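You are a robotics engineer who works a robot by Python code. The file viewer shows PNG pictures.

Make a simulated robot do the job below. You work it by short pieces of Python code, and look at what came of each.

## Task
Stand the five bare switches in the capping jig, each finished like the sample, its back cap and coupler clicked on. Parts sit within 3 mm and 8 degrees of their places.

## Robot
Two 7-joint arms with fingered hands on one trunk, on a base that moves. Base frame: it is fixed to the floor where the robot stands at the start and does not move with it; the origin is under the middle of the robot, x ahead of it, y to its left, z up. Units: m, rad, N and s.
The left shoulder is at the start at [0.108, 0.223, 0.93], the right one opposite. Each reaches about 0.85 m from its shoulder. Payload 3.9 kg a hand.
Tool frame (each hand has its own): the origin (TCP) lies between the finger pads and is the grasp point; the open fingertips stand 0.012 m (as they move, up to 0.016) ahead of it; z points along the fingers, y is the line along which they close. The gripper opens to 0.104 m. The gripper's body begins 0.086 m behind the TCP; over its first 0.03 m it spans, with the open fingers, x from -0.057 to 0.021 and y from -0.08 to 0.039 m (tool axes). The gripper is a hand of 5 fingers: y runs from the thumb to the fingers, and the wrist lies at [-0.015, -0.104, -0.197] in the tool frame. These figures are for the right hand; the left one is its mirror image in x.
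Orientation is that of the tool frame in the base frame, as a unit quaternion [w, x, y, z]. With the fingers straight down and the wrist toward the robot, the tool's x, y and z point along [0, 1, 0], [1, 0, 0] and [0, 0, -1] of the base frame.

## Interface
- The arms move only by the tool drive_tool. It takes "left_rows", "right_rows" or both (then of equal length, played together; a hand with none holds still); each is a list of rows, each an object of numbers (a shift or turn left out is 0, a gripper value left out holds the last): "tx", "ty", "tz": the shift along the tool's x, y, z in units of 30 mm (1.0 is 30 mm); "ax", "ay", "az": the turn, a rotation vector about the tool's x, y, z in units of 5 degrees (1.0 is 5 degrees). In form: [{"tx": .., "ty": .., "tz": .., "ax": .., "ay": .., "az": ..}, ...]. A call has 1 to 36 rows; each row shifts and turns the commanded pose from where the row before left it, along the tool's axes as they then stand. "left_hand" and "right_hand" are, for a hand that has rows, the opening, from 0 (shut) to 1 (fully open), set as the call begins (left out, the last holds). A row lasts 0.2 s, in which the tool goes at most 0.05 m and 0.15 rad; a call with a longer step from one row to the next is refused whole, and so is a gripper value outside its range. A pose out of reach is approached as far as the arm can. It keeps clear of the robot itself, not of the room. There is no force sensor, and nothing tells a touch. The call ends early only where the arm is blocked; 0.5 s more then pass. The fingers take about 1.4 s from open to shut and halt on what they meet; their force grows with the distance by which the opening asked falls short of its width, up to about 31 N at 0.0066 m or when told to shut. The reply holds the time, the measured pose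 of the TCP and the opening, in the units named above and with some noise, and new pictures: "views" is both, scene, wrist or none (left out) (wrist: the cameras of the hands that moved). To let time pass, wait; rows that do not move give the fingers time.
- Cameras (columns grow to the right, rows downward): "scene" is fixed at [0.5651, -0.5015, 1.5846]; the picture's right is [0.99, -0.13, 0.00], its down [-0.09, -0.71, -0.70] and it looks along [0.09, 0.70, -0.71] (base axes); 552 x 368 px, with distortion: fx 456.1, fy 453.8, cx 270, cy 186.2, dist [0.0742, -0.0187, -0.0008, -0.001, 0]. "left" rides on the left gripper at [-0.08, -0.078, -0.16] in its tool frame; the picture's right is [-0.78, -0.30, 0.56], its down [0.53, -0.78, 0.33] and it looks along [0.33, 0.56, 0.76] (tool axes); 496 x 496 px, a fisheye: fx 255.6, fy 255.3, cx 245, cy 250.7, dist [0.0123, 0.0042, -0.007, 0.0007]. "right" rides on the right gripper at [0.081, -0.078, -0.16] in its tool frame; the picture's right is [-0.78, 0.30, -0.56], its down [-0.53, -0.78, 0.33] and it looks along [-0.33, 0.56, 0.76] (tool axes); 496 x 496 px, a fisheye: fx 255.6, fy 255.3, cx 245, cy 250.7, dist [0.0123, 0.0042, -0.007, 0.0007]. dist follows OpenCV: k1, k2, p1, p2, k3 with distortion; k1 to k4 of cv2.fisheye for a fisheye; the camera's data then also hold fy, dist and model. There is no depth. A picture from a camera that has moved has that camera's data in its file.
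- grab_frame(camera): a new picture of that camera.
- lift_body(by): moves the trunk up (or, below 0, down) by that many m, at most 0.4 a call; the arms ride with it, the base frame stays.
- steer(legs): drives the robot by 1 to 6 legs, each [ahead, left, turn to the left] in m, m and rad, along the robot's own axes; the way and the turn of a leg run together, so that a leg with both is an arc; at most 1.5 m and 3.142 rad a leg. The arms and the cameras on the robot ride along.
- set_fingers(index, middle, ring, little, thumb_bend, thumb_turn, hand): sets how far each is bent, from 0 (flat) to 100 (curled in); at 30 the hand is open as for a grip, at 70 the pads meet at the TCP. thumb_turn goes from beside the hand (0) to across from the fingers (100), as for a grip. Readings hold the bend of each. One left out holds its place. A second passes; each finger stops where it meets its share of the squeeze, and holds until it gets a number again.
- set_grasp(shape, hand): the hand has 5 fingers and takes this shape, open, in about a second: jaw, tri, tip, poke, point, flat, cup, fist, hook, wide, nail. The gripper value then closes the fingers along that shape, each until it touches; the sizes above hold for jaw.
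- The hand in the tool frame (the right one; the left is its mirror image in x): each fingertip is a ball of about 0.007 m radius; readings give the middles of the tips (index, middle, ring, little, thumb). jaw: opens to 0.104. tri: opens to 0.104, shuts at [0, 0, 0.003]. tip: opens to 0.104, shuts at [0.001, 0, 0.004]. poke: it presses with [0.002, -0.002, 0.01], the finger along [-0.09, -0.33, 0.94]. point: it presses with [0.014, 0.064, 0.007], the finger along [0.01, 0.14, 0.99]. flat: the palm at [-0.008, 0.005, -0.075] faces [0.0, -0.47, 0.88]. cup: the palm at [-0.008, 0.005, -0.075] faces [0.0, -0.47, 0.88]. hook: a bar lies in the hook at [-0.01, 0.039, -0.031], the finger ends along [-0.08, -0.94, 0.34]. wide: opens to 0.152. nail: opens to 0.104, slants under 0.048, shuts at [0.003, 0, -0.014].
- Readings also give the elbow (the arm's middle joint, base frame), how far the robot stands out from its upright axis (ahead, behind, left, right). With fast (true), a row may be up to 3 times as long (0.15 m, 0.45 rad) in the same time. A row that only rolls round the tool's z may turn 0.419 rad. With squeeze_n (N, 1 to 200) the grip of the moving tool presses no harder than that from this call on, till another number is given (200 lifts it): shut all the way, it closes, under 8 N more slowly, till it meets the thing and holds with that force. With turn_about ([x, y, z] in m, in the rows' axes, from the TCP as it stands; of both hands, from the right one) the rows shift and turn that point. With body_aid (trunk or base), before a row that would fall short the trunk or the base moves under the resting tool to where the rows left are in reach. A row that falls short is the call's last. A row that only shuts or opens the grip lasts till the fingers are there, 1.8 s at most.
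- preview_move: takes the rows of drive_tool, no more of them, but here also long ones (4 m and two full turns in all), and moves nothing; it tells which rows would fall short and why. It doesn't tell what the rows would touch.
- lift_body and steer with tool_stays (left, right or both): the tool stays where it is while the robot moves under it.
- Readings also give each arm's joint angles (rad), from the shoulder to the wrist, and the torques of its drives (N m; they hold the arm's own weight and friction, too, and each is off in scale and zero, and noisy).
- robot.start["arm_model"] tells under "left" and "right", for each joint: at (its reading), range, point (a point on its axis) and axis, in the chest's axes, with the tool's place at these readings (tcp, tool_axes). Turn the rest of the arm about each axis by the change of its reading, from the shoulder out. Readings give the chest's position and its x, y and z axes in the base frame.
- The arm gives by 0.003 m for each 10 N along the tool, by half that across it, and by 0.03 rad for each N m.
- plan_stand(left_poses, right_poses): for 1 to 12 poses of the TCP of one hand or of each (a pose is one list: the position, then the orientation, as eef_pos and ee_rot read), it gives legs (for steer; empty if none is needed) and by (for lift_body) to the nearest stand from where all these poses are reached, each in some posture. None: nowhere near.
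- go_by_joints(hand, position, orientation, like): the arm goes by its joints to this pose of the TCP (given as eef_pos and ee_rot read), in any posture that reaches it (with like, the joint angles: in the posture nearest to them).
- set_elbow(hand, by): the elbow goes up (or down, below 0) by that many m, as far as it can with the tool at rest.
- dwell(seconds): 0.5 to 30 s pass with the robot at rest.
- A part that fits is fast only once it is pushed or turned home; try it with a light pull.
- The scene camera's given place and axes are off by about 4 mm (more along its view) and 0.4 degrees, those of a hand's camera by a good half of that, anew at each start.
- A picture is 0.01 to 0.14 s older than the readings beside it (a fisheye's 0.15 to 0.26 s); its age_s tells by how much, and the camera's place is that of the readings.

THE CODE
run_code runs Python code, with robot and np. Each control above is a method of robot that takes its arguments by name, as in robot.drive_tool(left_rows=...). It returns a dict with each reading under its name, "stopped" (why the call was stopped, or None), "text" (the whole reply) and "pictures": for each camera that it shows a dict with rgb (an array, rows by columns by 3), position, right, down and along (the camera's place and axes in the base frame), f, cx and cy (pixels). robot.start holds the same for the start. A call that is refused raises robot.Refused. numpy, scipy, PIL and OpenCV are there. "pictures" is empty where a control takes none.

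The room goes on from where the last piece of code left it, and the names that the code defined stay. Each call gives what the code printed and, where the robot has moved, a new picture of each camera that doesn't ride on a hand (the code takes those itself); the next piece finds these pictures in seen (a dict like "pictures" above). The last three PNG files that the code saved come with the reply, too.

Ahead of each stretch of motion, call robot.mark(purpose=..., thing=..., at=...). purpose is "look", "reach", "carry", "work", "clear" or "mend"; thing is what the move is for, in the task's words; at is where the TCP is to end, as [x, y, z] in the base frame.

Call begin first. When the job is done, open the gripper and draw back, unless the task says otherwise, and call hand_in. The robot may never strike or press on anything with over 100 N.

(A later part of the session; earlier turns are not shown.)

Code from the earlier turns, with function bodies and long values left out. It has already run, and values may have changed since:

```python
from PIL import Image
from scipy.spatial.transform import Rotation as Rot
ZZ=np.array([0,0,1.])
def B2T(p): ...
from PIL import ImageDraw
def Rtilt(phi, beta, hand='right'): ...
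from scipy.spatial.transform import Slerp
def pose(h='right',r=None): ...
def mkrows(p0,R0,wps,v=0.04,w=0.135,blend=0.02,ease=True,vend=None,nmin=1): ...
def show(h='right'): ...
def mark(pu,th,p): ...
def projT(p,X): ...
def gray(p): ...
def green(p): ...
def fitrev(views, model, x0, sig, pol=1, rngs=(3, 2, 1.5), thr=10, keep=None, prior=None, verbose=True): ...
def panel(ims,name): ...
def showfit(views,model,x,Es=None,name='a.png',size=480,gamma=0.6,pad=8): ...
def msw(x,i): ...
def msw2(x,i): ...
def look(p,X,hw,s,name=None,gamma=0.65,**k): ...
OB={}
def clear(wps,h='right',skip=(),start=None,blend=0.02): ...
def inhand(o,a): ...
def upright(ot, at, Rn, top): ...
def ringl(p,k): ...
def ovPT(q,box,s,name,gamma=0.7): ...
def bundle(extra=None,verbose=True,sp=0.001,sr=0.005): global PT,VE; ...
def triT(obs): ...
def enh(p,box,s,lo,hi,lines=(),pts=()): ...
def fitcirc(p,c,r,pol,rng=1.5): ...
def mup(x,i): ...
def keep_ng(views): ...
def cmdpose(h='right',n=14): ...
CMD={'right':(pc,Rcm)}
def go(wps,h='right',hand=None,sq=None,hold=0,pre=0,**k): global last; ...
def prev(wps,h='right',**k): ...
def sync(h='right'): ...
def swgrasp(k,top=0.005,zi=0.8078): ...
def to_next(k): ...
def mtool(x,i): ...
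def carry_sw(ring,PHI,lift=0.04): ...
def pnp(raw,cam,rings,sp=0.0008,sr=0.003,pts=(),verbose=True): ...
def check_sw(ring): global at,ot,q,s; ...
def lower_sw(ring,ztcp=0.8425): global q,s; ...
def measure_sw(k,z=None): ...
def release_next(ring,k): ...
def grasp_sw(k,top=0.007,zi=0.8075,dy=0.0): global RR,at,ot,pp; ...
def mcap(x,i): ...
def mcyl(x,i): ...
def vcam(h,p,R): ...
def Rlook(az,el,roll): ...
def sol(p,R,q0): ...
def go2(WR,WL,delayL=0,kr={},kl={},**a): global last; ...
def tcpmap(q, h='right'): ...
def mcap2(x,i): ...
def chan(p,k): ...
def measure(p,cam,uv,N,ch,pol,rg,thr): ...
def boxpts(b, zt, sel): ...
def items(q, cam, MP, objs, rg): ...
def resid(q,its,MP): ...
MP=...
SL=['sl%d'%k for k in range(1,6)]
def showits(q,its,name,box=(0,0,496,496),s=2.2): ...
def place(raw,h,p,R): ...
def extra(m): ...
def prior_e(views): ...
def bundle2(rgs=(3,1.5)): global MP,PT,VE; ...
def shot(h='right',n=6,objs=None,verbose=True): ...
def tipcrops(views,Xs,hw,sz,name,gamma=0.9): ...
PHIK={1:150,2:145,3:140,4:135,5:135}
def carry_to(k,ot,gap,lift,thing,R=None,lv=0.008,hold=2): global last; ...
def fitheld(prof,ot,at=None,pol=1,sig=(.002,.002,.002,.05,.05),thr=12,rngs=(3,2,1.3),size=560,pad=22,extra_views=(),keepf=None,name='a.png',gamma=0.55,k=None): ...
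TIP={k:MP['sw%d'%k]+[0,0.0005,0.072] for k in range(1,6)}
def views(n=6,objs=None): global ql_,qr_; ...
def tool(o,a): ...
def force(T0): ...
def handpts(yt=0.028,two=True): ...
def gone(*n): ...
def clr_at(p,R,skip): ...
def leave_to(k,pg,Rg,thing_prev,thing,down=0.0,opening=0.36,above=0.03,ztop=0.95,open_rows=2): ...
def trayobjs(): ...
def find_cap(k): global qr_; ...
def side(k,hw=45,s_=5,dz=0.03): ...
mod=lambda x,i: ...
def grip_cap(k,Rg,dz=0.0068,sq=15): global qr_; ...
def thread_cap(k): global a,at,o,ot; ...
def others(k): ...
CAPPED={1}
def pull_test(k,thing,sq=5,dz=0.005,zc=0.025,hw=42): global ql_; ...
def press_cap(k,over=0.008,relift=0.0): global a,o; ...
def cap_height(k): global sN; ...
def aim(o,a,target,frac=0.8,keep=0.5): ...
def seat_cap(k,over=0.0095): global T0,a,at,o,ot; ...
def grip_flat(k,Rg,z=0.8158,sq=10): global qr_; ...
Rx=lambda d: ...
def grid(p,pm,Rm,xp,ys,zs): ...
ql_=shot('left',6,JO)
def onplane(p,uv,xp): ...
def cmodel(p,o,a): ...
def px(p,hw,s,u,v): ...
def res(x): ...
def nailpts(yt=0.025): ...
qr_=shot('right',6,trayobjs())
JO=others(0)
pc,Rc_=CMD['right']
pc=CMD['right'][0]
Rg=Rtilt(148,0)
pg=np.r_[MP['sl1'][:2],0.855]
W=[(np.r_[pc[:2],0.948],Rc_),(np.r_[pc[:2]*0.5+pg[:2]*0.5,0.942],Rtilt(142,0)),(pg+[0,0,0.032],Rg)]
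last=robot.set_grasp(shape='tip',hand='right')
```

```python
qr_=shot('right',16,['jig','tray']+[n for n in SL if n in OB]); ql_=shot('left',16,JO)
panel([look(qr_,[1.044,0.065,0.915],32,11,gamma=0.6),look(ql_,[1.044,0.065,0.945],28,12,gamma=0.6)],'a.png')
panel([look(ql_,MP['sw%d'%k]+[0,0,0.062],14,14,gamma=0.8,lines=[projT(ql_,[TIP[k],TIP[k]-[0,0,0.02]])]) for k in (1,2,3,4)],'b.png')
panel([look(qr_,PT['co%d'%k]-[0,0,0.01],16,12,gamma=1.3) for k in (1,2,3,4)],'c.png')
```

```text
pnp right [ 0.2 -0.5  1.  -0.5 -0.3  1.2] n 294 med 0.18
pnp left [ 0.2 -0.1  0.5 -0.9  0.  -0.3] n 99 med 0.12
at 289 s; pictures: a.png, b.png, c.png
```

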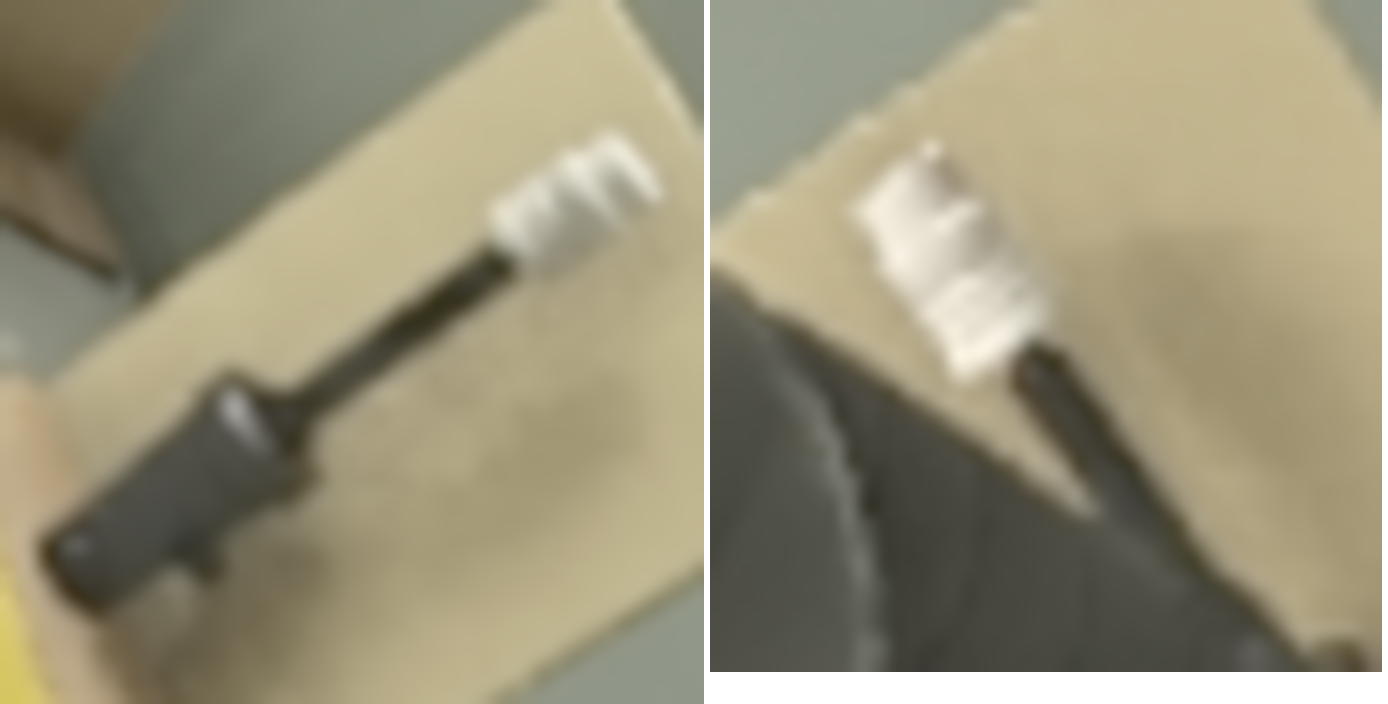

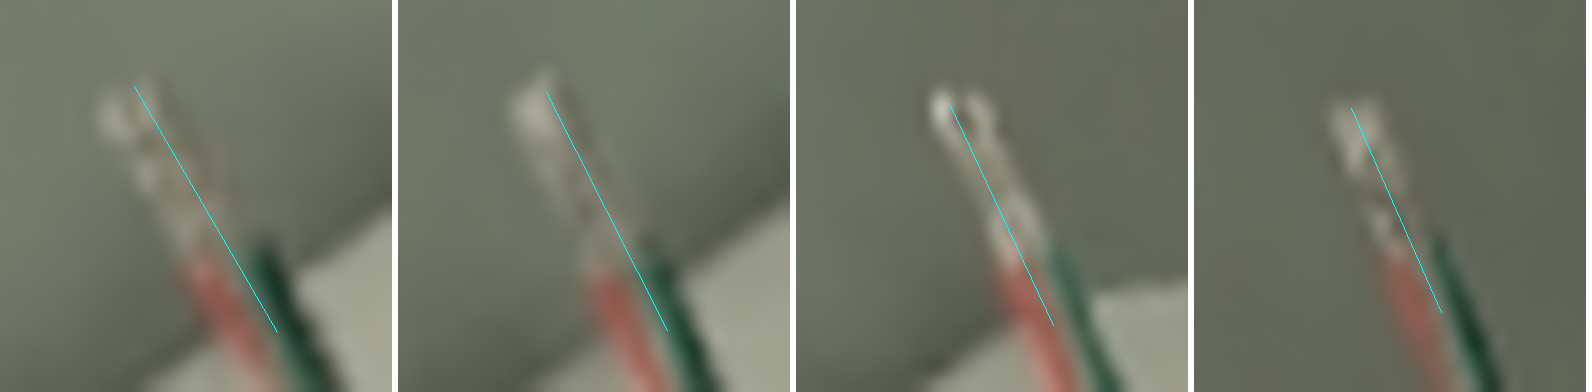

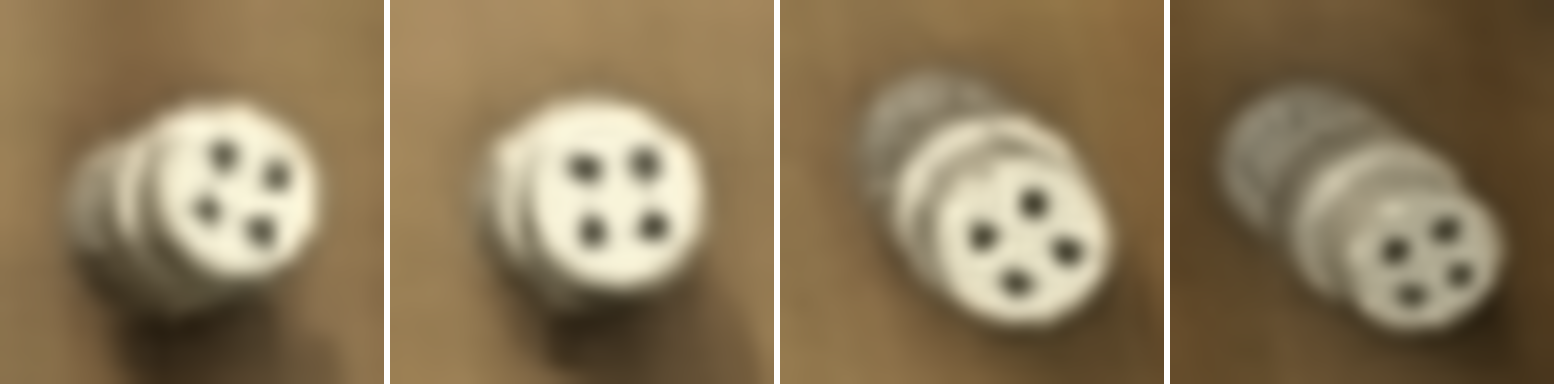

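```python
PSL=[(0,0.004),(0.0517,0.004)]
def tippts(yt=0.018):
    H_=handpts(yt,two=False); H_=H_[~((H_[:,0]<-0.005)&(H_[:,0]>-0.045)&(H_[:,2]>-0.081)&(H_[:,3]<0.0095))]
    P_=[]
    for a_,b_ in (((-0.009,0.005,-0.027),(-0.009,0.036,-0.032)),((-0.025,0.003,-0.035),(-0.025,0.034,-0.037)),((-0.039,0.002,-0.04),(-0.042,0.028,-0.042))):
        for t in np.linspace(0,1,4): P_.append(np.r_[np.array(a_)*(1-t)+np.array(b_)*t,0.0085])
    return np.vstack([H_,P_])
HP=tippts()
msl=lambda x,i:(x[:3],np.array([x[3],x[4],1.0]),PSL)
def find_sleeve(k):
    global qr_
    qr_=shot('right',5,[n for n in trayobjs() if n!='sl%d'%k]); pm,Rm=tcpmap(qr_); print('map-cmd',((pm-CMD['right'][0])*1000).round(1))
    x,Es=fitrev([qr_],msl,[*MP['sl%d'%k],0,0],[.001,.001,.0003,.005,.005],thr=12,rngs=(2.5,1.5),keep=keep_ng([qr_])); print('was',MP['sl%d'%k])
    return x,showfit([qr_],msl,x,Es,None,size=520,pad=25)[0]
pg=np.r_[MP['sl1'][:2],0.8545]-Rg[:,0]*0.0008
go([(pg+[0,0,0.012],Rg),(pg,Rg)],hand=0.2,v=0.012,vend=0.006,pre=3,hold=2); print(last['right_fingertips'])
x,im=find_sleeve(1); im.save('a.png'); pm,Rm=tcpmap(qr_); print('top in tool',Rm.T@(x[:3]+[0,0,0.0517]-pm))
```

```text
right t 294.1 stopped None p [ 0.7898 -0.1935  0.8549] w 0.0208 q [0.382, 0.644, 0.072, 1.419, -1.965, 1.562, 2.068]
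   rows 10 err mm [0.9 0.4 0.4] deg [ 0.31 -0.15  0.31]
[[0.0014, 0.017, 0.004], [-0.0089, -0.0028, -0.047], [-0.0248, -0.0079, -0.0544], [-0.037, -0.0088, -0.0606], [-0.0003, -0.0183, 0.0033]]
pnp right [-0.  -0.2 -0.4 -1.1 -0.1  1. ] n 242 med 0.18
map-cmd [0.6 0.3 0.7]
fit [ 0.7881 -0.1932  0.8054  0.0052 -0.0021] sd [0.2  0.08 0.29 3.54 2.01] n [92] med 0.07
was [ 0.7882 -0.1935  0.8054]
top in tool [ 0.0014 -0.0003 -0.0019]
at 294 s; pictures: scene, a.png
```

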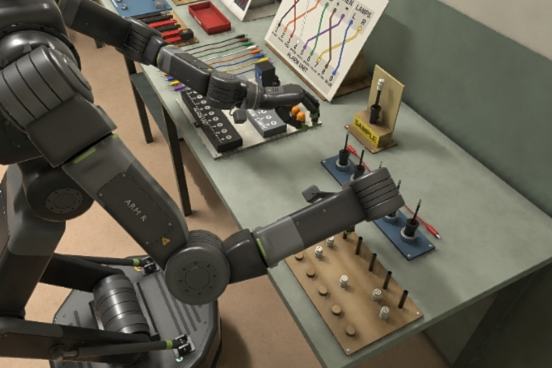

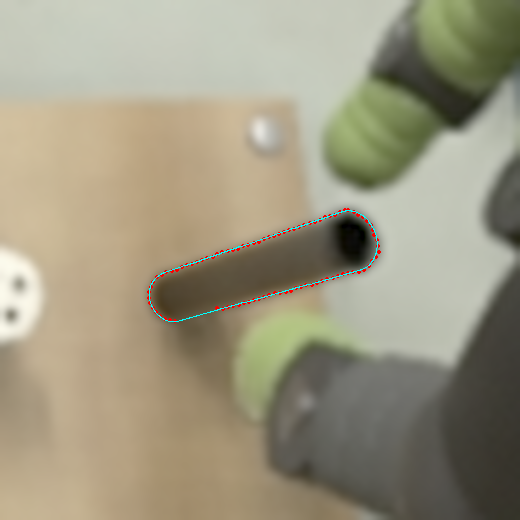

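```python
go([],hand=0.0,sq=4,hold=2); print(last['right_fingertips']); gone('sl1')
pc,Rc_=CMD['right']; mark('carry','sleeve',np.r_[MP['sw1'][:2],0.98])
qr_=shot('right',4,trayobjs()); pm,Rm=tcpmap(qr_)
x,Es=fitrev([qr_],msl,x,[.001,.001,.0003,.03,.03],thr=12,rngs=(2.5,1.5),keep=keep_ng([qr_])); ot=Rm.T@(x[:3]-pm); at=Rm.T@np.r_[x[3:],1]; print(ot,at)
i1=showfit([qr_],msl,x,Es,None,size=520,pad=25)[0]
go([(pc+[0,0,0.05],Rc_)],v=0.014,hold=1); print(last['right_fingertips'])
qr_=shot('right',4,trayobjs()); pm,Rm=tcpmap(qr_); a=Rm@at
x,Es=fitrev([qr_],msl,[*(pm+Rm@ot),a[0],a[1]],[.002,.002,.0005,.05,.05],thr=12,rngs=(4,2.5,1.5),keep=keep_ng([qr_])); ot=Rm.T@(x[:3]-pm); at=Rm.T@np.r_[x[3:],1]; print(ot,at)
panel([i1,showfit([qr_],msl,x,Es,None,size=520,pad=40)[0]],'a.png')
```

```text
right t 295.8 stopped None p [ 0.7898 -0.1938  0.8545] w 0.0046 q [0.38, 0.644, 0.072, 1.417, -1.965, 1.56, 2.066]
   rows 2 err mm [0.9 0.1 0. ] deg [ 0.31 -0.15  0.31]
[[0.0008, 0.0083, 0.0044], [-0.0096, -0.003, -0.0532], [-0.0247, -0.0065, -0.0615], [-0.0366, -0.0081, -0.0659], [0.0007, -0.0129, 0.0024]]
pnp right [ 0.1 -0.1 -0.4 -1.3 -0.5  1.3] n 246 med 0.17
fit [ 0.7878 -0.1934  0.8054  0.0082 -0.0124] sd [0.2  0.09 0.29 4.07 3.31] n [58] med 0.08
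[ 0.0018 -0.0006  0.0494] [-0.0121 -0.0011 -1.    ]
right t 297.4 stopped None p [ 0.7885 -0.195   0.9041] w 0.0052 q [0.431, 0.672, 0.096, 1.496, -1.943, 1.658, 2.155]
   rows 6 err mm [-0.3 -1.  -0.4] deg [ 0.31 -0.15  0.31]
[[0.0021, 0.0084, 0.0037], [-0.0088, -0.0023, -0.055], [-0.0249, -0.0063, -0.0626], [-0.0351, -0.0068, -0.0683], [0.0, -0.0109, 0.0034]]
pnp right [ 0.1  0.1  1.  -1.   0.4  0.4] n 292 med 0.19
fit [ 0.7869 -0.1963  0.8538  0.0172  0.0257] sd [0.29 0.09 0.52 6.09 3.96] n [63] med 0.07
[ 0.0013 -0.0026  0.0496] [-0.0008  0.0365 -0.9998]
at 297 s; pictures: scene, a.png
```

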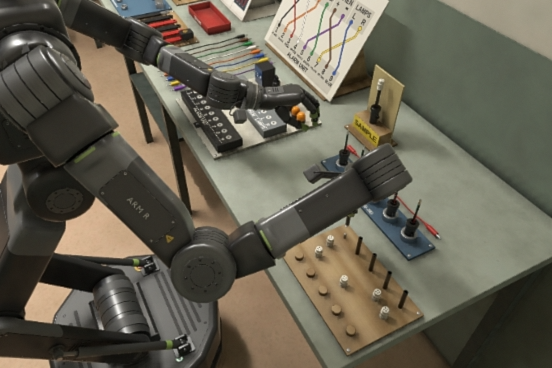

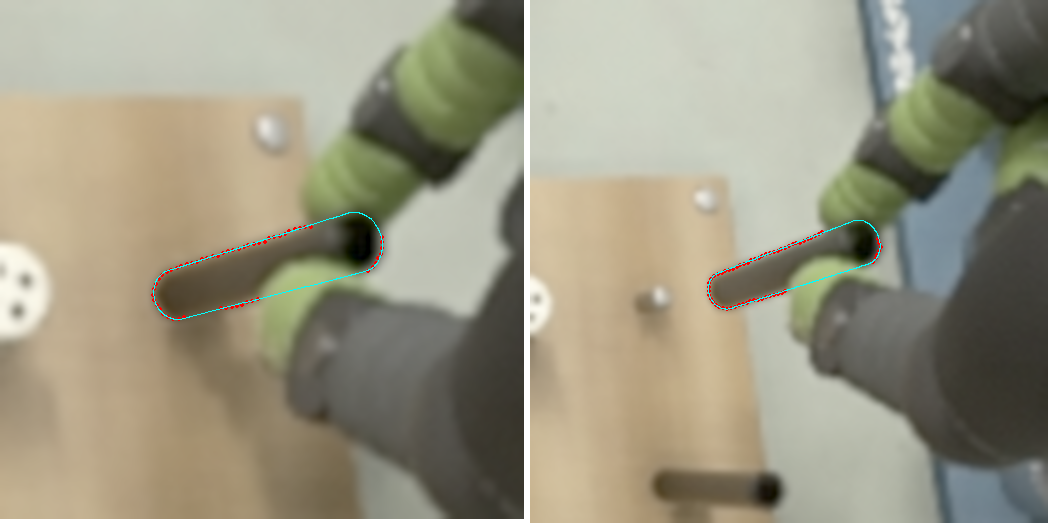

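```python
from scipy.ndimage import map_coordinates
def carry2(k,ot,at,gap,thing,lift=0.0,lv=0.012,R=None,hold=2,zsafe=0.018):
    global last
    pc,Rc_=CMD['right']; R=Rtilt(PHIK[k],0) if R is None else R
    a_=R@at/np.linalg.norm(at); R=Rot.from_rotvec(np.cross(a_,ZZ)*0.8).as_matrix()@R
    p1=TIP[k]+[0,0,gap]-R@ot-[0.001,0,0.0005]
    up=pc+[0,0,lift]; mid=pc*0.55+p1*0.45; mid[2]=p1[2]+zsafe*0.5
    W=[(mid,Slerp([0,1],Rot.from_matrix([Rc_,R]))(0.5).as_matrix()),(p1+[-0.008,-0.002,zsafe],R),(p1,R)]
    print(clear(W,start=(up,Rc_),blend=0.01)); assert prev([(up+[0,0,1e-4],Rc_)]+W+[(p1-[0,0,0.075],R)])
    mark('carry',thing,p1)
    r1=mkrows(pc,Rc_,[(up,Rc_)],v=lv,ease=False) if lift else []
    r2=mkrows(up,Rc_,W,v=0.035,vend=0.008,blend=0.01)
    last=robot.drive_tool(right_rows=r1+r2+[{'tx':0.0}]*hold); CMD['right']=W[-1]; show(); pp,RR=pose(); print('err',((pp-p1)*1000).round(1),last['right_fingertips'])
carry2(1,ot,at,0.007,'sleeve')
views(10); o,a=fitheld(PSL,ot,at,k=1,pad=40,size=700)
```

```text
{'sample': 38, 'sl2': 42, 'w1': 45, 'w4': 58, 'w2': 59}
10 ['every row is in reach']
right t 300.2 stopped None p [ 0.909  -0.0069  0.9838] w 0.0038 q [0.913, 0.353, -0.262, 1.276, -2.142, 1.614, 2.416]
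err [ 0.3 -1.1  1.2] [[0.0021, 0.0084, 0.0037], [-0.0088, -0.0023, -0.055], [-0.0249, -0.0063, -0.0626], [-0.0351, -0.0068, -0.0683], [0.0003, -0.0109, 0.0031]]
pnp right [-0.3 -0.5 -0.8 -0.7 -1.3  1.1] n 131 med 0.11
pnp left [ 0.3 -0.2  0.6 -0.9 -0.3 -0.5] n 101 med 0.11
fit [ 0.907  -0.0055  0.9353 -0.0156 -0.0205] sd [0.15 0.05 0.12 6.14 2.3 ] n [61, 102] med 0.15
in tool [ 0.0012 -0.001   0.0488] [ 0.0096  0.0073 -0.9999] tilt deg [-0.9 -1.2] ('to tip mm', array([-1. ,  0.8,  8.9]))
at 300 s; pictures: scene, a.png
```

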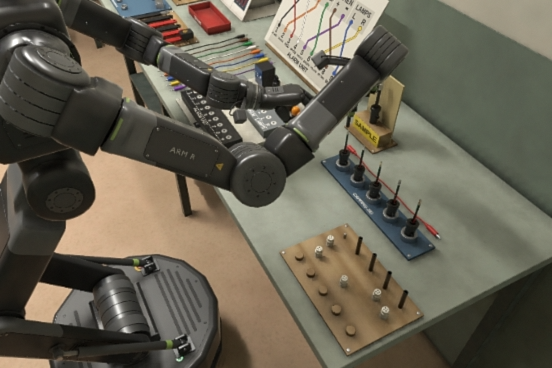

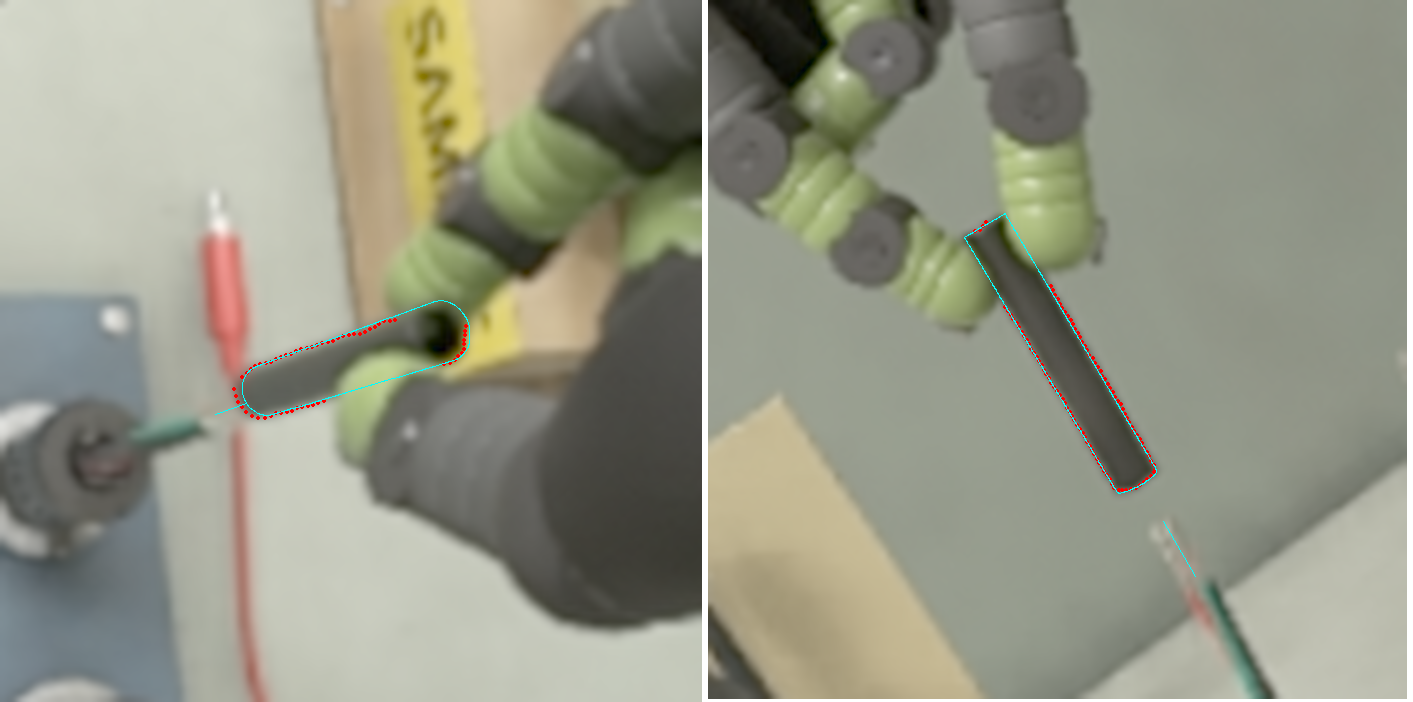

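```python
def strip(p,base,h0,h1,w=0.009,res=0.00025,ax=ZZ):
    c=B2T(p['position']); d=base+ax*(h0+h1)/2-c; n=np.cross(d,ax); n/=np.linalg.norm(n)   # n: to the right in the view
    hs=np.arange(h1,h0,-res); ws=np.arange(-w,w+1e-9,res)
    X=base+hs[:,None,None]*ax+ws[None,:,None]*n; uv=projT(p,X.reshape(-1,3))
    I=np.stack([map_coordinates(p['rgb'][...,ch].astype(float),[uv[:,1],uv[:,0]],order=3) for ch in range(3)],-1).reshape(len(hs),len(ws),3)
    return I,hs,ws,n
def showstrips(vs,base,h0=-0.008,h1=0.095,name='b.png',s=2.2,w=0.014,gamma=0.7,marks=(0,0.072)):
    ims=[]
    for p in vs:
        I,hs,ws,n=strip(p,base,h0,h1,w); im=Image.fromarray(((np.clip(I,0,255)/255)**gamma*255).astype(np.uint8)).resize((int(I.shape[1]*s),int(I.shape[0]*s)),Image.LANCZOS); d=ImageDraw.Draw(im)
        for y in range(0,im.height,16): d.line([(im.width/2,y),(im.width/2,y+3)],fill='cyan')
        for m in marks: y=(h1-m)/0.00025*s; d.line([(0,y),(14,y)],fill='red')
        d.text((2,2),'%d'%np.degrees(np.arctan2(n[1],n[0])),fill='yellow'); ims.append(im)
    if name: panel(ims,name)
    return ims
sN=shot('scene',14)
xc,Es=fitrev([qr_,ql_,sN],mod,[*MP['sw1'][:2],0.8501,0,0],[.002,.002,.0004,.004,.004],thr=12,keep=lambda i,E,X,H:H>0.001); print((xc[:3]-MP['sw1'])*1000)
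showfit([qr_,ql_,sN],mod,xc,Es,'a.png',size=400,pad=12)
showstrips([qr_,ql_,sN],np.r_[xc[:2],0.8544])
```

```text
fit [ 0.9092 -0.0066  0.8497 -0.0003 -0.0004] sd [0.13 0.08 0.14 3.98 3.91] n [33, 41, 15] med 0.2
[ 1.1688  0.1449 -4.6853]
at 300 s; pictures: a.png, b.png
```

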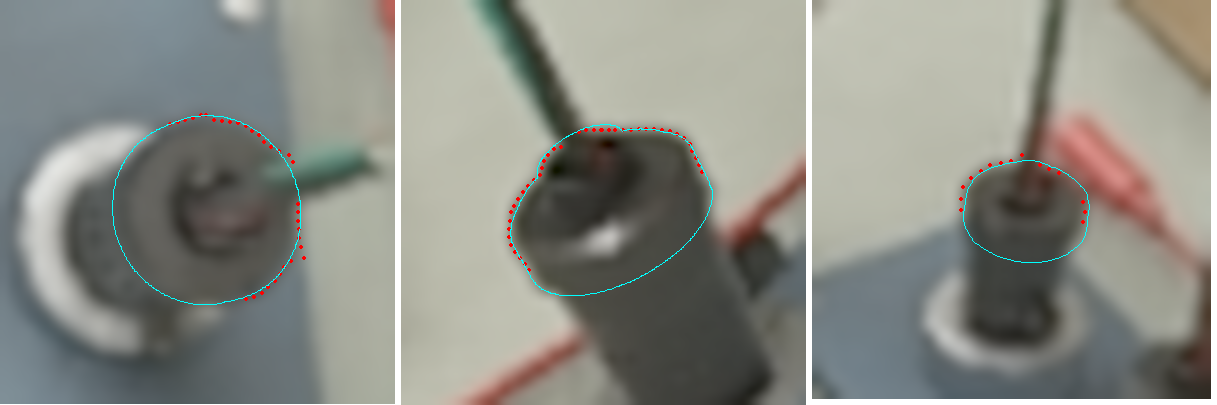

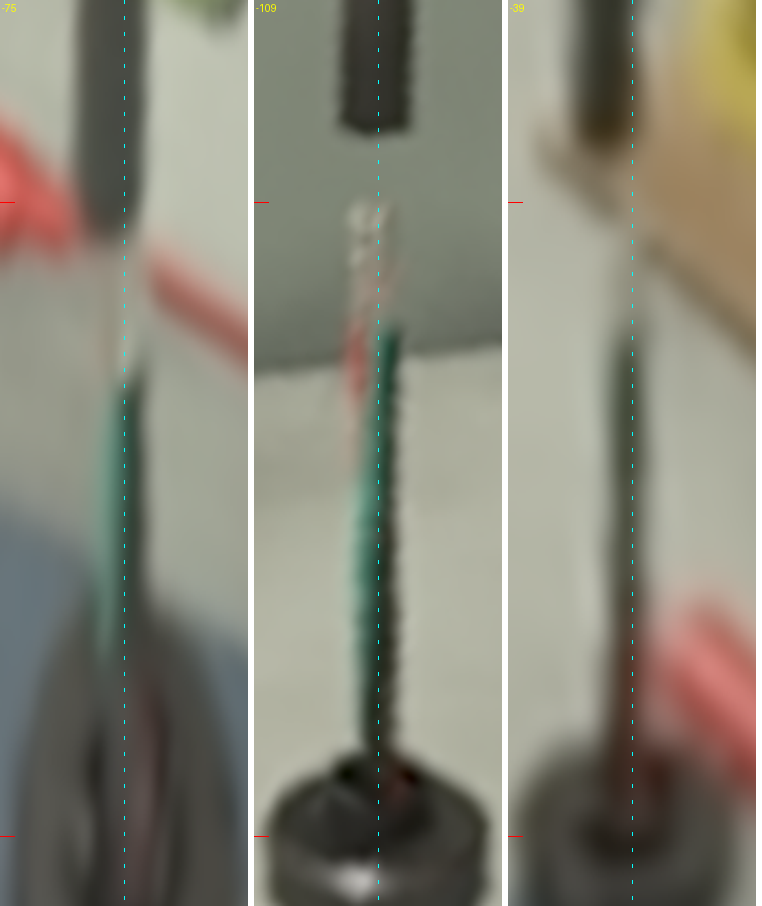

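```python
def nudge(o,d,a=None,frac=0.8):
    # move the held point o (map) by d; turn the held axis a toward plumb about o
    pm,Rm=tcpmap(qr_); pc,Rc_=CMD['right']
    dR=np.eye(3) if a is None else Rot.from_rotvec(np.cross(a,ZZ)*frac).as_matrix()
    return pc+np.array(d)+(o-pm)-dR@(o-pm),dR@Rc_
def centre(p,base,ha,hb,w=0.009,thr=25,ax=ZZ):
    I,hs,ws,n=strip(p,base,ha,hb,w,ax=ax); out=[]
    for r in I:
        bg=r[:5].mean(0)+(r[-5:].mean(0)-r[:5].mean(0))*np.linspace(0,1,len(r))[:,None]
        d=np.linalg.norm(r-bg,axis=1); t=max(thr*0.4,0.4*np.percentile(d,80)); i=np.where(d>t)[0]
        if len(i)>4: out.append(((ws[i[0]]+ws[i[-1]])/2,ws[i[-1]]-ws[i[0]]))
    out=np.array(out); return np.median(out,0)*1000 if len(out) else np.array([np.nan]*2),n
def solve(vs,base,offs):
    N=np.array([strip(p,base,0.07,0.072)[3][:2] for p in vs]); offs=np.array(offs,float); k=np.isfinite(offs)
    d=np.linalg.lstsq(N[k],offs[k],rcond=None)[0]; print('offset mm',d.round(2),'res',(N@d-offs).round(2)); return d/1000
B={1:np.r_[xc[:2],0.8544]}
p,R=nudge(o,[0.0026,-0.0005,-0.0055],a)
ot,at=tool(o,a); go([(p,R)],v=0.003,w=0.02,hold=2)
views(10); sN=shot('scene',12); vs=[qr_,ql_,sN]; o,a=fitheld(PSL,ot,at,k=1,pad=40,size=500,name=None or 'a.png')
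showstrips(vs,B[1],h0=0.035,h1=0.10,s=3)
for v_ in vs: print(centre(v_,B[1],0.082,0.092)[0].round(2),centre(v_,B[1],0.040,0.050)[0].round(2),centre(v_,B[1],0.060,0.068)[0].round(2))
```

```text
right t 301.5 stopped None p [ 0.9116 -0.0068  0.979 ] w 0.0044 q [0.925, 0.344, -0.278, 1.244, -2.152, 1.607, 2.407]
   rows 6 err mm [-0.2 -1.3  2. ] deg [ 0.49  0.08 -0.19]
pnp right [-0.2 -0.4 -0.   0.2  0.4  2.1] n 134 med 0.16
pnp left [ 0.2 -0.1  0.6 -1.  -0.4 -0.3] n 101 med 0.11
fit [ 0.91   -0.0058  0.9296 -0.0006 -0.0048] sd [0.17 0.06 0.11 7.12 2.82] n [59, 100] med 0.15
in tool [ 0.0011 -0.001   0.0495] [ 0.0064  0.012  -0.9999] tilt deg [-0.  -0.3] ('to tip mm', array([2. , 0.5, 3.2]))
[-0.62  8.25] [0.5 5. ] [ 0.38 12.25]
[-1.    8.25] [0. 5.] [-0.25  5.  ]
[-0.62  8.75] [-0.37  5.75] [ 0.13 13.5 ]
at 302 s; pictures: scene, a.png, b.png
```

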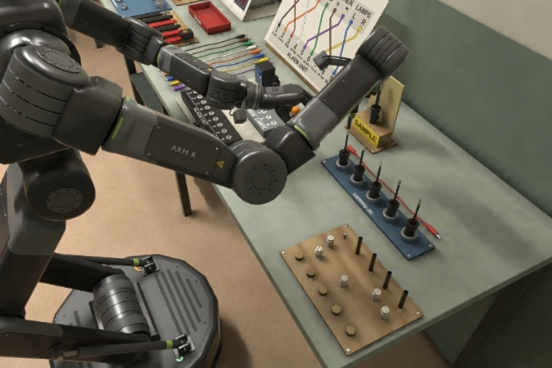

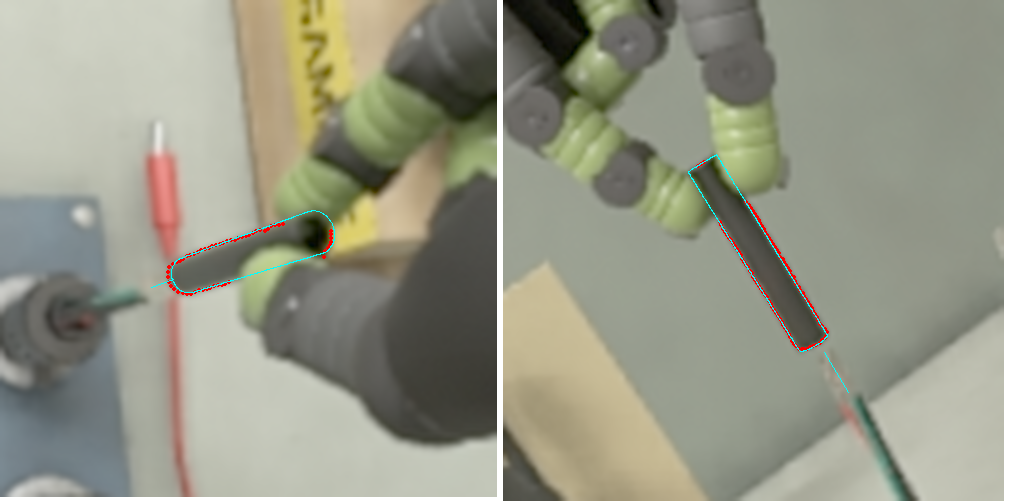

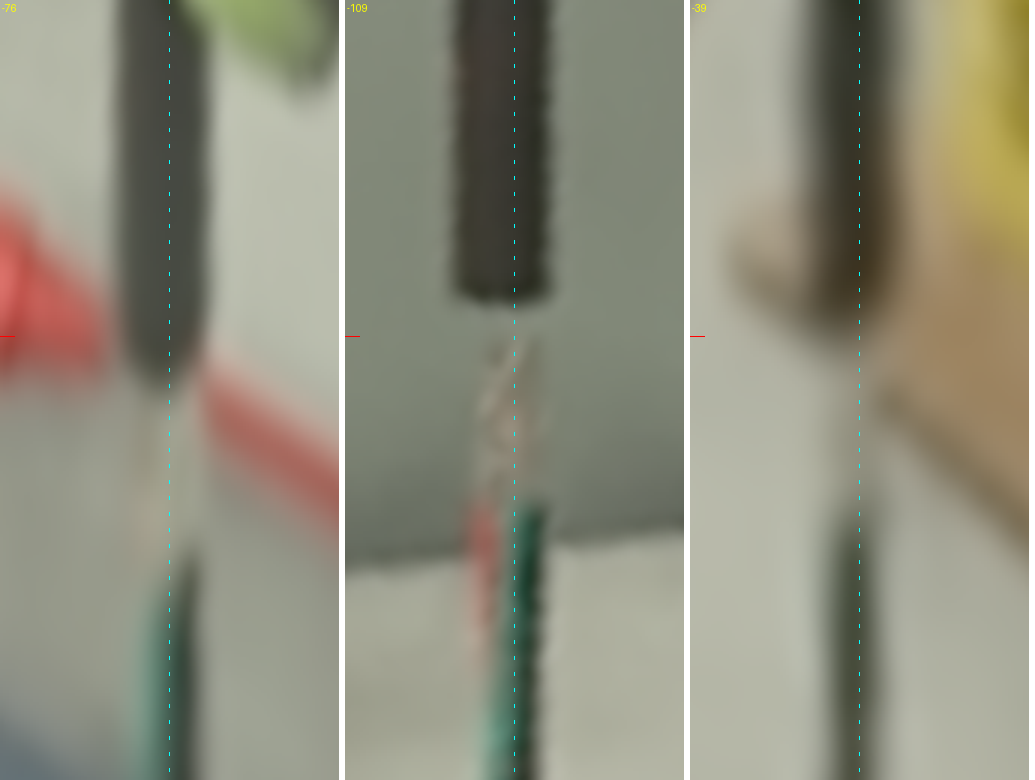

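```python
pc,Rc_=CMD['right']; ot,at=tool(o,a)
mark('carry','sleeve',pc-[0,0,0.073]); go([(pc+[0,-0.0002,-0.022],Rc_)],v=0.004,hold=2)
views(8); sN=shot('scene',10); vs=[qr_,ql_,sN]; o,a=fitheld(PSL,ot,at,k=1,pad=40,size=500)
showstrips(vs,B[1],h0=-0.005,h1=0.11,s=2)
```

```text
right t 303.6 stopped None p [ 0.9133 -0.0057  0.9565] w 0.0044 q [0.89, 0.33, -0.265, 1.223, -2.175, 1.576, 2.372]
   rows 9 err mm [1.4 0.  1.5] deg [ 0.49  0.08 -0.19]
pnp right [-0.3 -0.6 -0.4  0.1 -0.4  1.7] n 118 med 0.14
pnp left [ 0.2 -0.1  0.7 -1.  -0.3 -0.3] n 101 med 0.12
fit [ 0.911  -0.0056  0.9075  0.0058  0.0159] sd [0.17 0.06 0.17 6.66 2.44] n [60, 96] med 0.12
in tool [ 0.0008 -0.002   0.0492] [ 0.0118  0.0325 -0.9994] tilt deg [0.3 0.9] ('to tip mm', array([  3. ,   0.7, -18.9]))
at 304 s; pictures: scene, a.png, b.png
```

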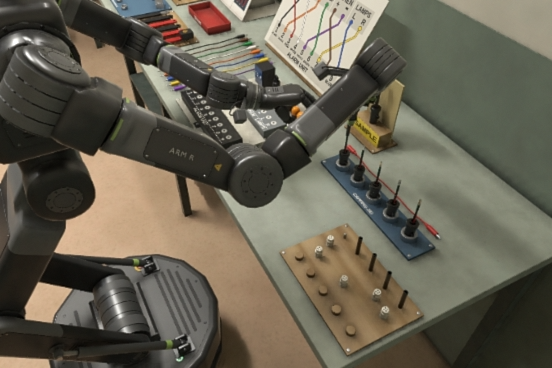

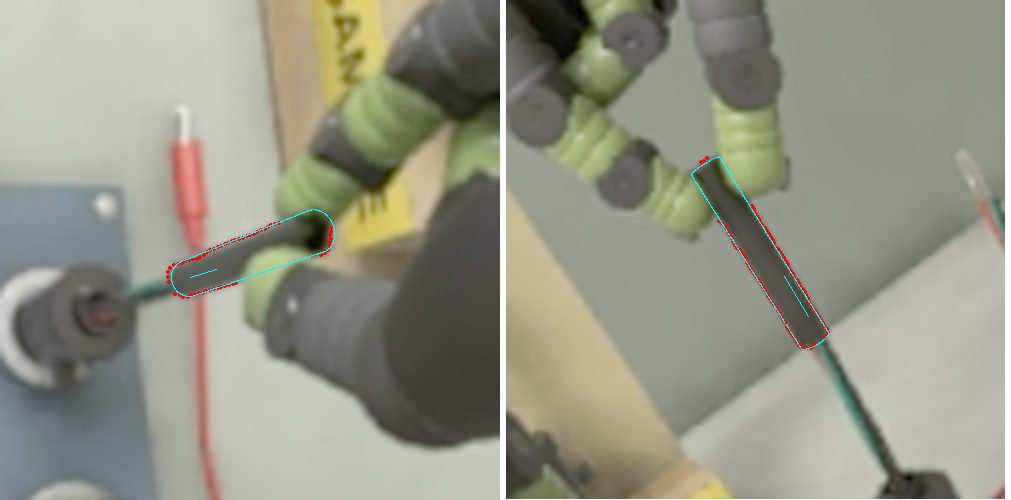

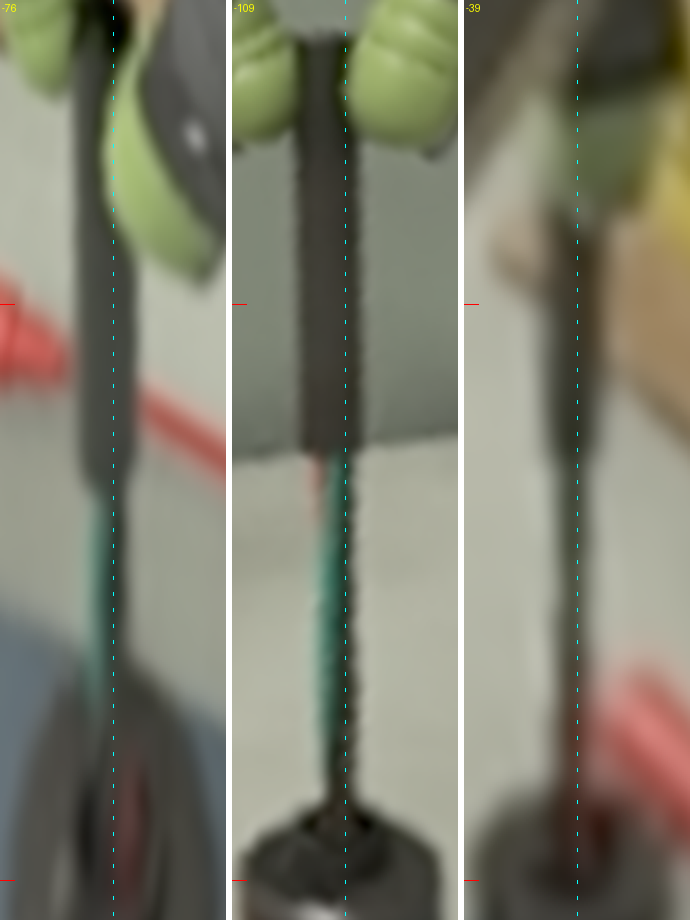

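```python
ot,at=tool(o,a); pc,Rc_=CMD['right']; T0=np.array(last['right_joint torques'])
p=pc+[-0.0018,-0.0012,-0.0535]
go([(p+[0,0,0.035],Rc_),(p,Rc_)],v=0.011,vend=0.003,blend=0.002,hold=2); print(force(T0),last['right_fingertips'])
views(8); sN=shot('scene',10); vs=[qr_,ql_,sN]; pm,Rm=tcpmap(qr_); print('model bottom',pm+Rm@ot)
panel(showstrips(vs,B[1],h0=-0.015,h1=0.10,s=2,name=None,marks=(0,0.0077,0.0517,0.072),w=0.02)+[look(ql_,B[1]+[0,0,0.045],60,7.5)],'b.png')
```

```text
right t 306.2 stopped None p [ 0.9114 -0.006   0.9039] w 0.0044 q [0.813, 0.326, -0.278, 1.178, -2.178, 1.477, 2.3]
   rows 10 err mm [1.3 1.  2.4] deg [ 0.49  0.08 -0.19]
[1.1 0.2 0.8] [[0.0021, 0.0084, 0.0037], [-0.0088, -0.0023, -0.055], [-0.0249, -0.0063, -0.0626], [-0.0351, -0.0068, -0.0683], [0.0003, -0.0109, 0.0031]]
pnp right [-1.2  0.2  0.2 -0.8 -0.9  1.8] n 89 med 0.12
pnp left [ 0.2 -0.2  0.7 -0.9 -0.2 -0.5] n 101 med 0.12
model bottom [ 0.9087 -0.0065  0.8536]
at 306 s; pictures: scene, b.png
```

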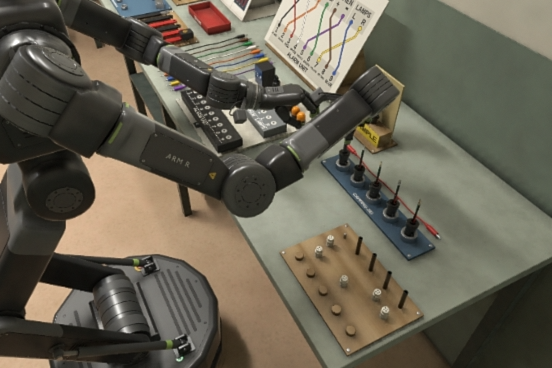

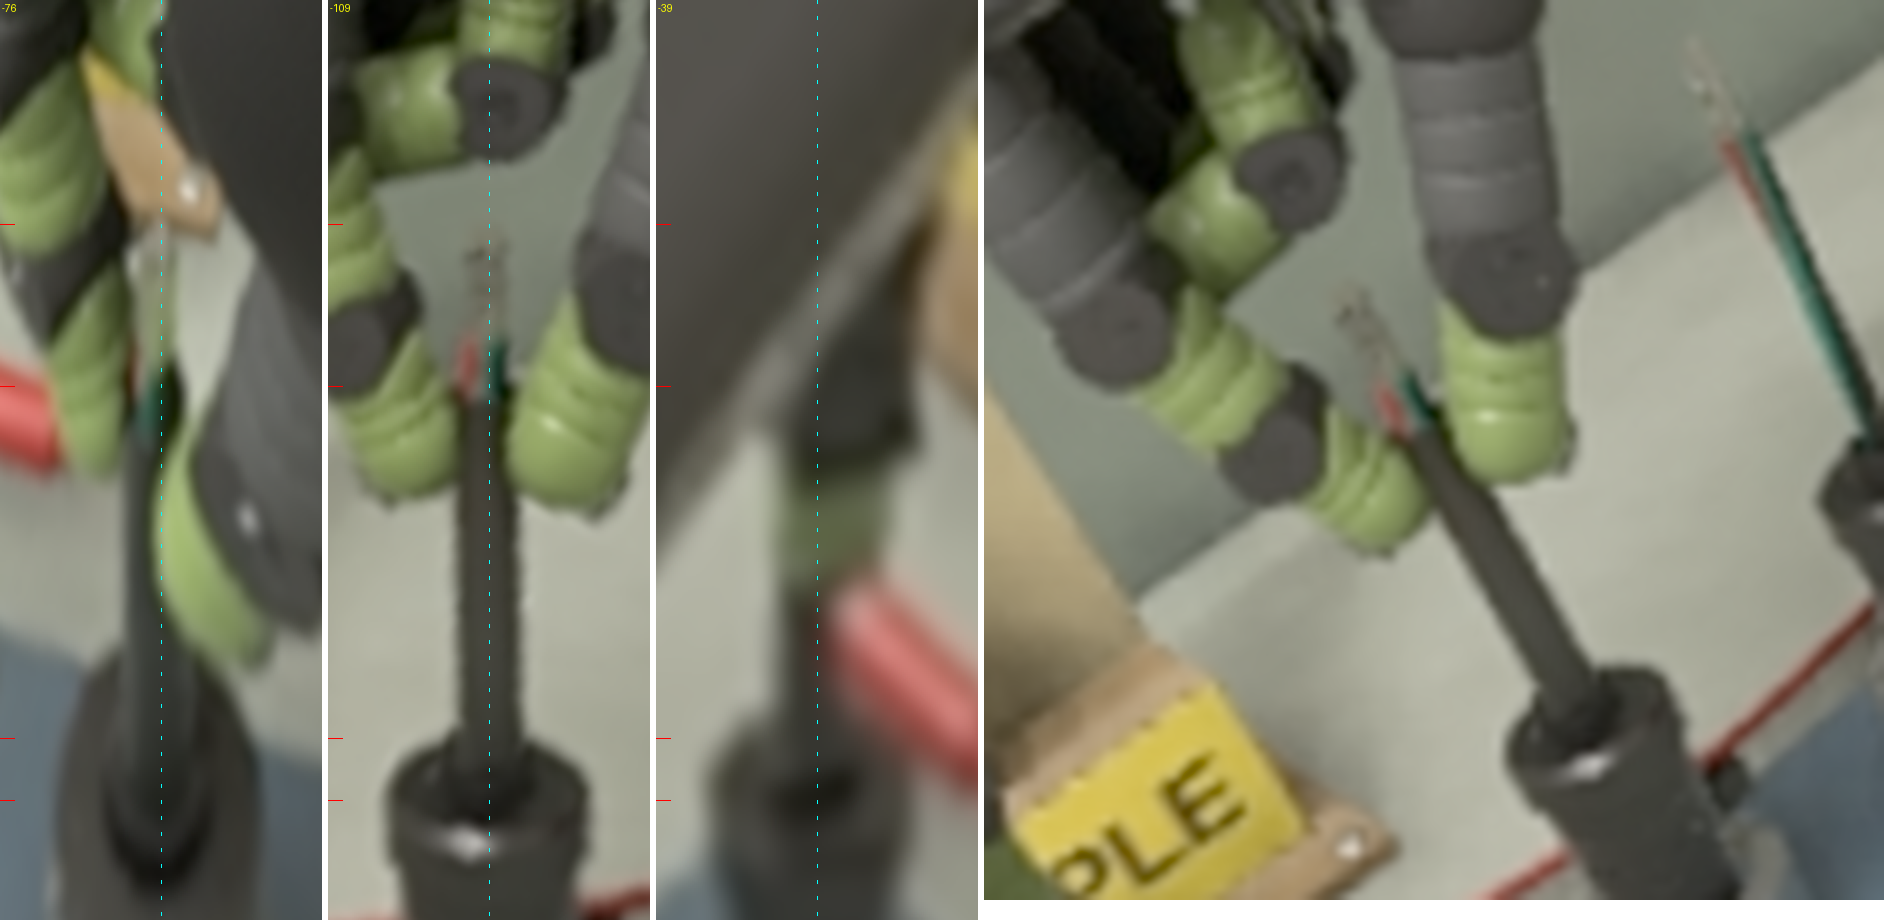

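```python
def leave2(pg,Rg,thing_prev,thing,opening=0.2,ztop=0.948,down=0.0,above=0.02,hold=2):
    pc,Rc_=CMD['right']
    if down: mark('work',thing_prev,pc-[0,0,down]); go([(pc-[0,0,down],Rc_)],nmin=2); pc=CMD['right'][0]
    up=np.r_[pc[:2],ztop]; mid=up*0.55+pg*0.45; mid[2]=ztop-0.004
    W=[(up,Rc_),(mid,Slerp([0,1],Rot.from_matrix([Rc_,Rg]))(0.5).as_matrix()),(pg+[0,0,max(above+0.012,0.885-pg[2])],Rg),(pg+[0,0,above],Rg),(pg,Rg)]
    print(clear(W[1:4],start=W[0],blend=0.008)); assert prev(W)
    mark('clear',thing_prev,up); go([],hand=opening,hold=1)
    mark('reach',thing,pg); go(W,v=0.035,vend=0.008,blend=0.008,hold=hold)
def to_sleeve(k,prevthing='sleeve'):
    global Rg,x
    Rg=Rtilt(PHIK[k],0); pg=np.r_[MP['sl%d'%k][:2],0.8542]-Rg[:,0]*0.0006-[0.0006,0,0]
    leave2(pg,Rg,prevthing,'sleeve')
    x,im=find_sleeve(k); pm,Rm=tcpmap(qr_); t=Rm.T@(x[:3]+[0,0,0.0517]-pm); print('top in tool',t,last['right_fingertips']); return im,t
im,t=to_sleeve(2); ql_=shot('left',8,JO); sN=shot('scene',12); QS={2:(qr_,sN)}
panel([im]+showstrips([ql_,sN],B[1],h0=-0.015,h1=0.08,s=1.4,name=None,marks=(0,0.0077,0.0517,0.072),w=0.02),'a.png')
```

```text
{'w1': 9, 'sl2': 11, 'w2': 21, 'sl3': 22, 'sample': 30}
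10 ['every row is in reach']
right t 307.7 stopped None p [ 0.9098 -0.0071  0.9021] w 0.0202 q [0.813, 0.328, -0.276, 1.176, -2.178, 1.475, 2.299]
   rows 1 err mm [-0.3 -0.2  0.6] deg [ 0.49  0.08 -0.19]
right t 311.3 stopped None p [ 0.7883 -0.2399  0.8541] w 0.0203 q [0.393, 0.696, 0.113, 1.316, -1.939, 1.552, 2.011]
   rows 16 err mm [ 0.5 -0.  -0.1] deg [ 0.36 -0.06 -0.04]
pnp right [ 0.5  0.2  0.  -0.4  0.4  0.2] n 235 med 0.2
map-cmd [ 0.9 -0.4  0.1]
fit [ 0.7877 -0.2394  0.8054  0.0013 -0.0005] sd [0.19 0.07 0.28 2.85 1.83] n [96] med 0.07
was [ 0.7879 -0.2395  0.8054]
top in tool [ 0.0013  0.0002 -0.0028] [[0.0013, 0.0163, 0.0032], [-0.0073, -0.0042, -0.0467], [-0.0241, -0.0066, -0.0557], [-0.0352, -0.0078, -0.0606], [-0.0001, -0.019, 0.0022]]
pnp left [ 0.2 -0.1  0.7 -1.1  0.1 -0.1] n 101 med 0.11
at 311 s; pictures: scene, a.png
```

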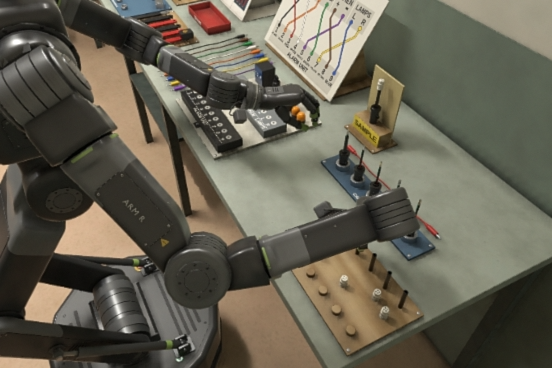

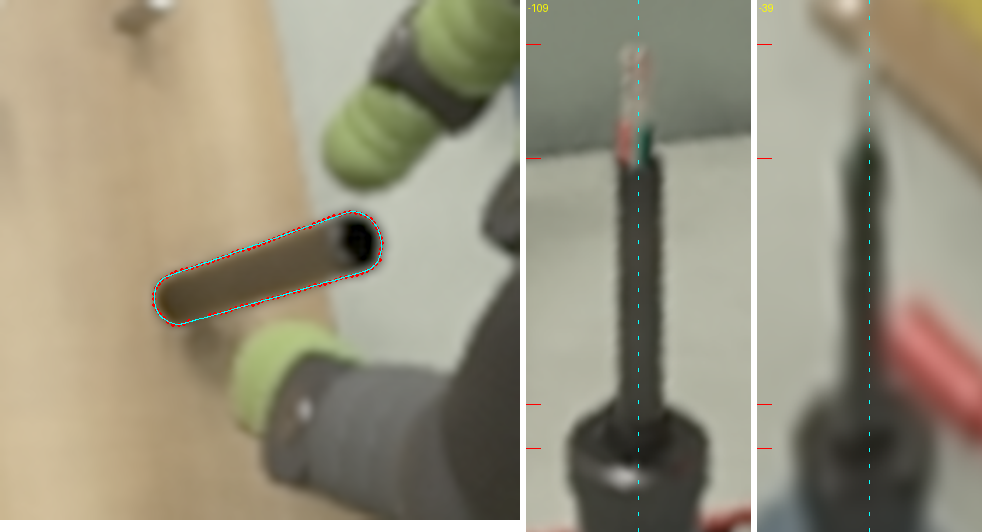

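```python
def find_lead(k,vs):
    xc,Es=fitrev(vs,mod,[*MP['sw%d'%k][:2],0.8499,0,0],[.002,.002,.0003,.004,.004],thr=12,keep=lambda i,E,X,H:H>0.001); B[k]=np.r_[xc[:2],0.8544]
    print(k,'cap moved',((xc[:2]-MP['sw%d'%k][:2])*1000).round(1),[centre(v_,B[k],0.044,0.055,w=0.007)[0].round(1) for v_ in vs])
    return showstrips(vs,B[k],h0=-0.008,h1=0.08,s=2,name=None,w=0.014)
panel(find_lead(2,[qr_,ql_,sN])+find_lead(3,[ql_,sN]),'a.png')
```

```text
fit [ 0.9078 -0.0684  0.85   -0.0006  0.0012] sd [0.14 0.1  0.12 3.98 4.05] n [27, 37, 18] med 0.18
2 cap moved [0.5 0.9] [array([-0.1,  5. ]), array([-0.2,  6.3]), array([0.5, 5.5])]
fit [ 0.9073 -0.131   0.85   -0.0006  0.0003] sd [0.2  0.18 0.14 3.99 3.95] n [34, 19] med 0.11
3 cap moved [-0.7 -0.4] [array([-0.4,  6.5]), array([0.3, 5.5])]
at 311 s; pictures: a.png
```

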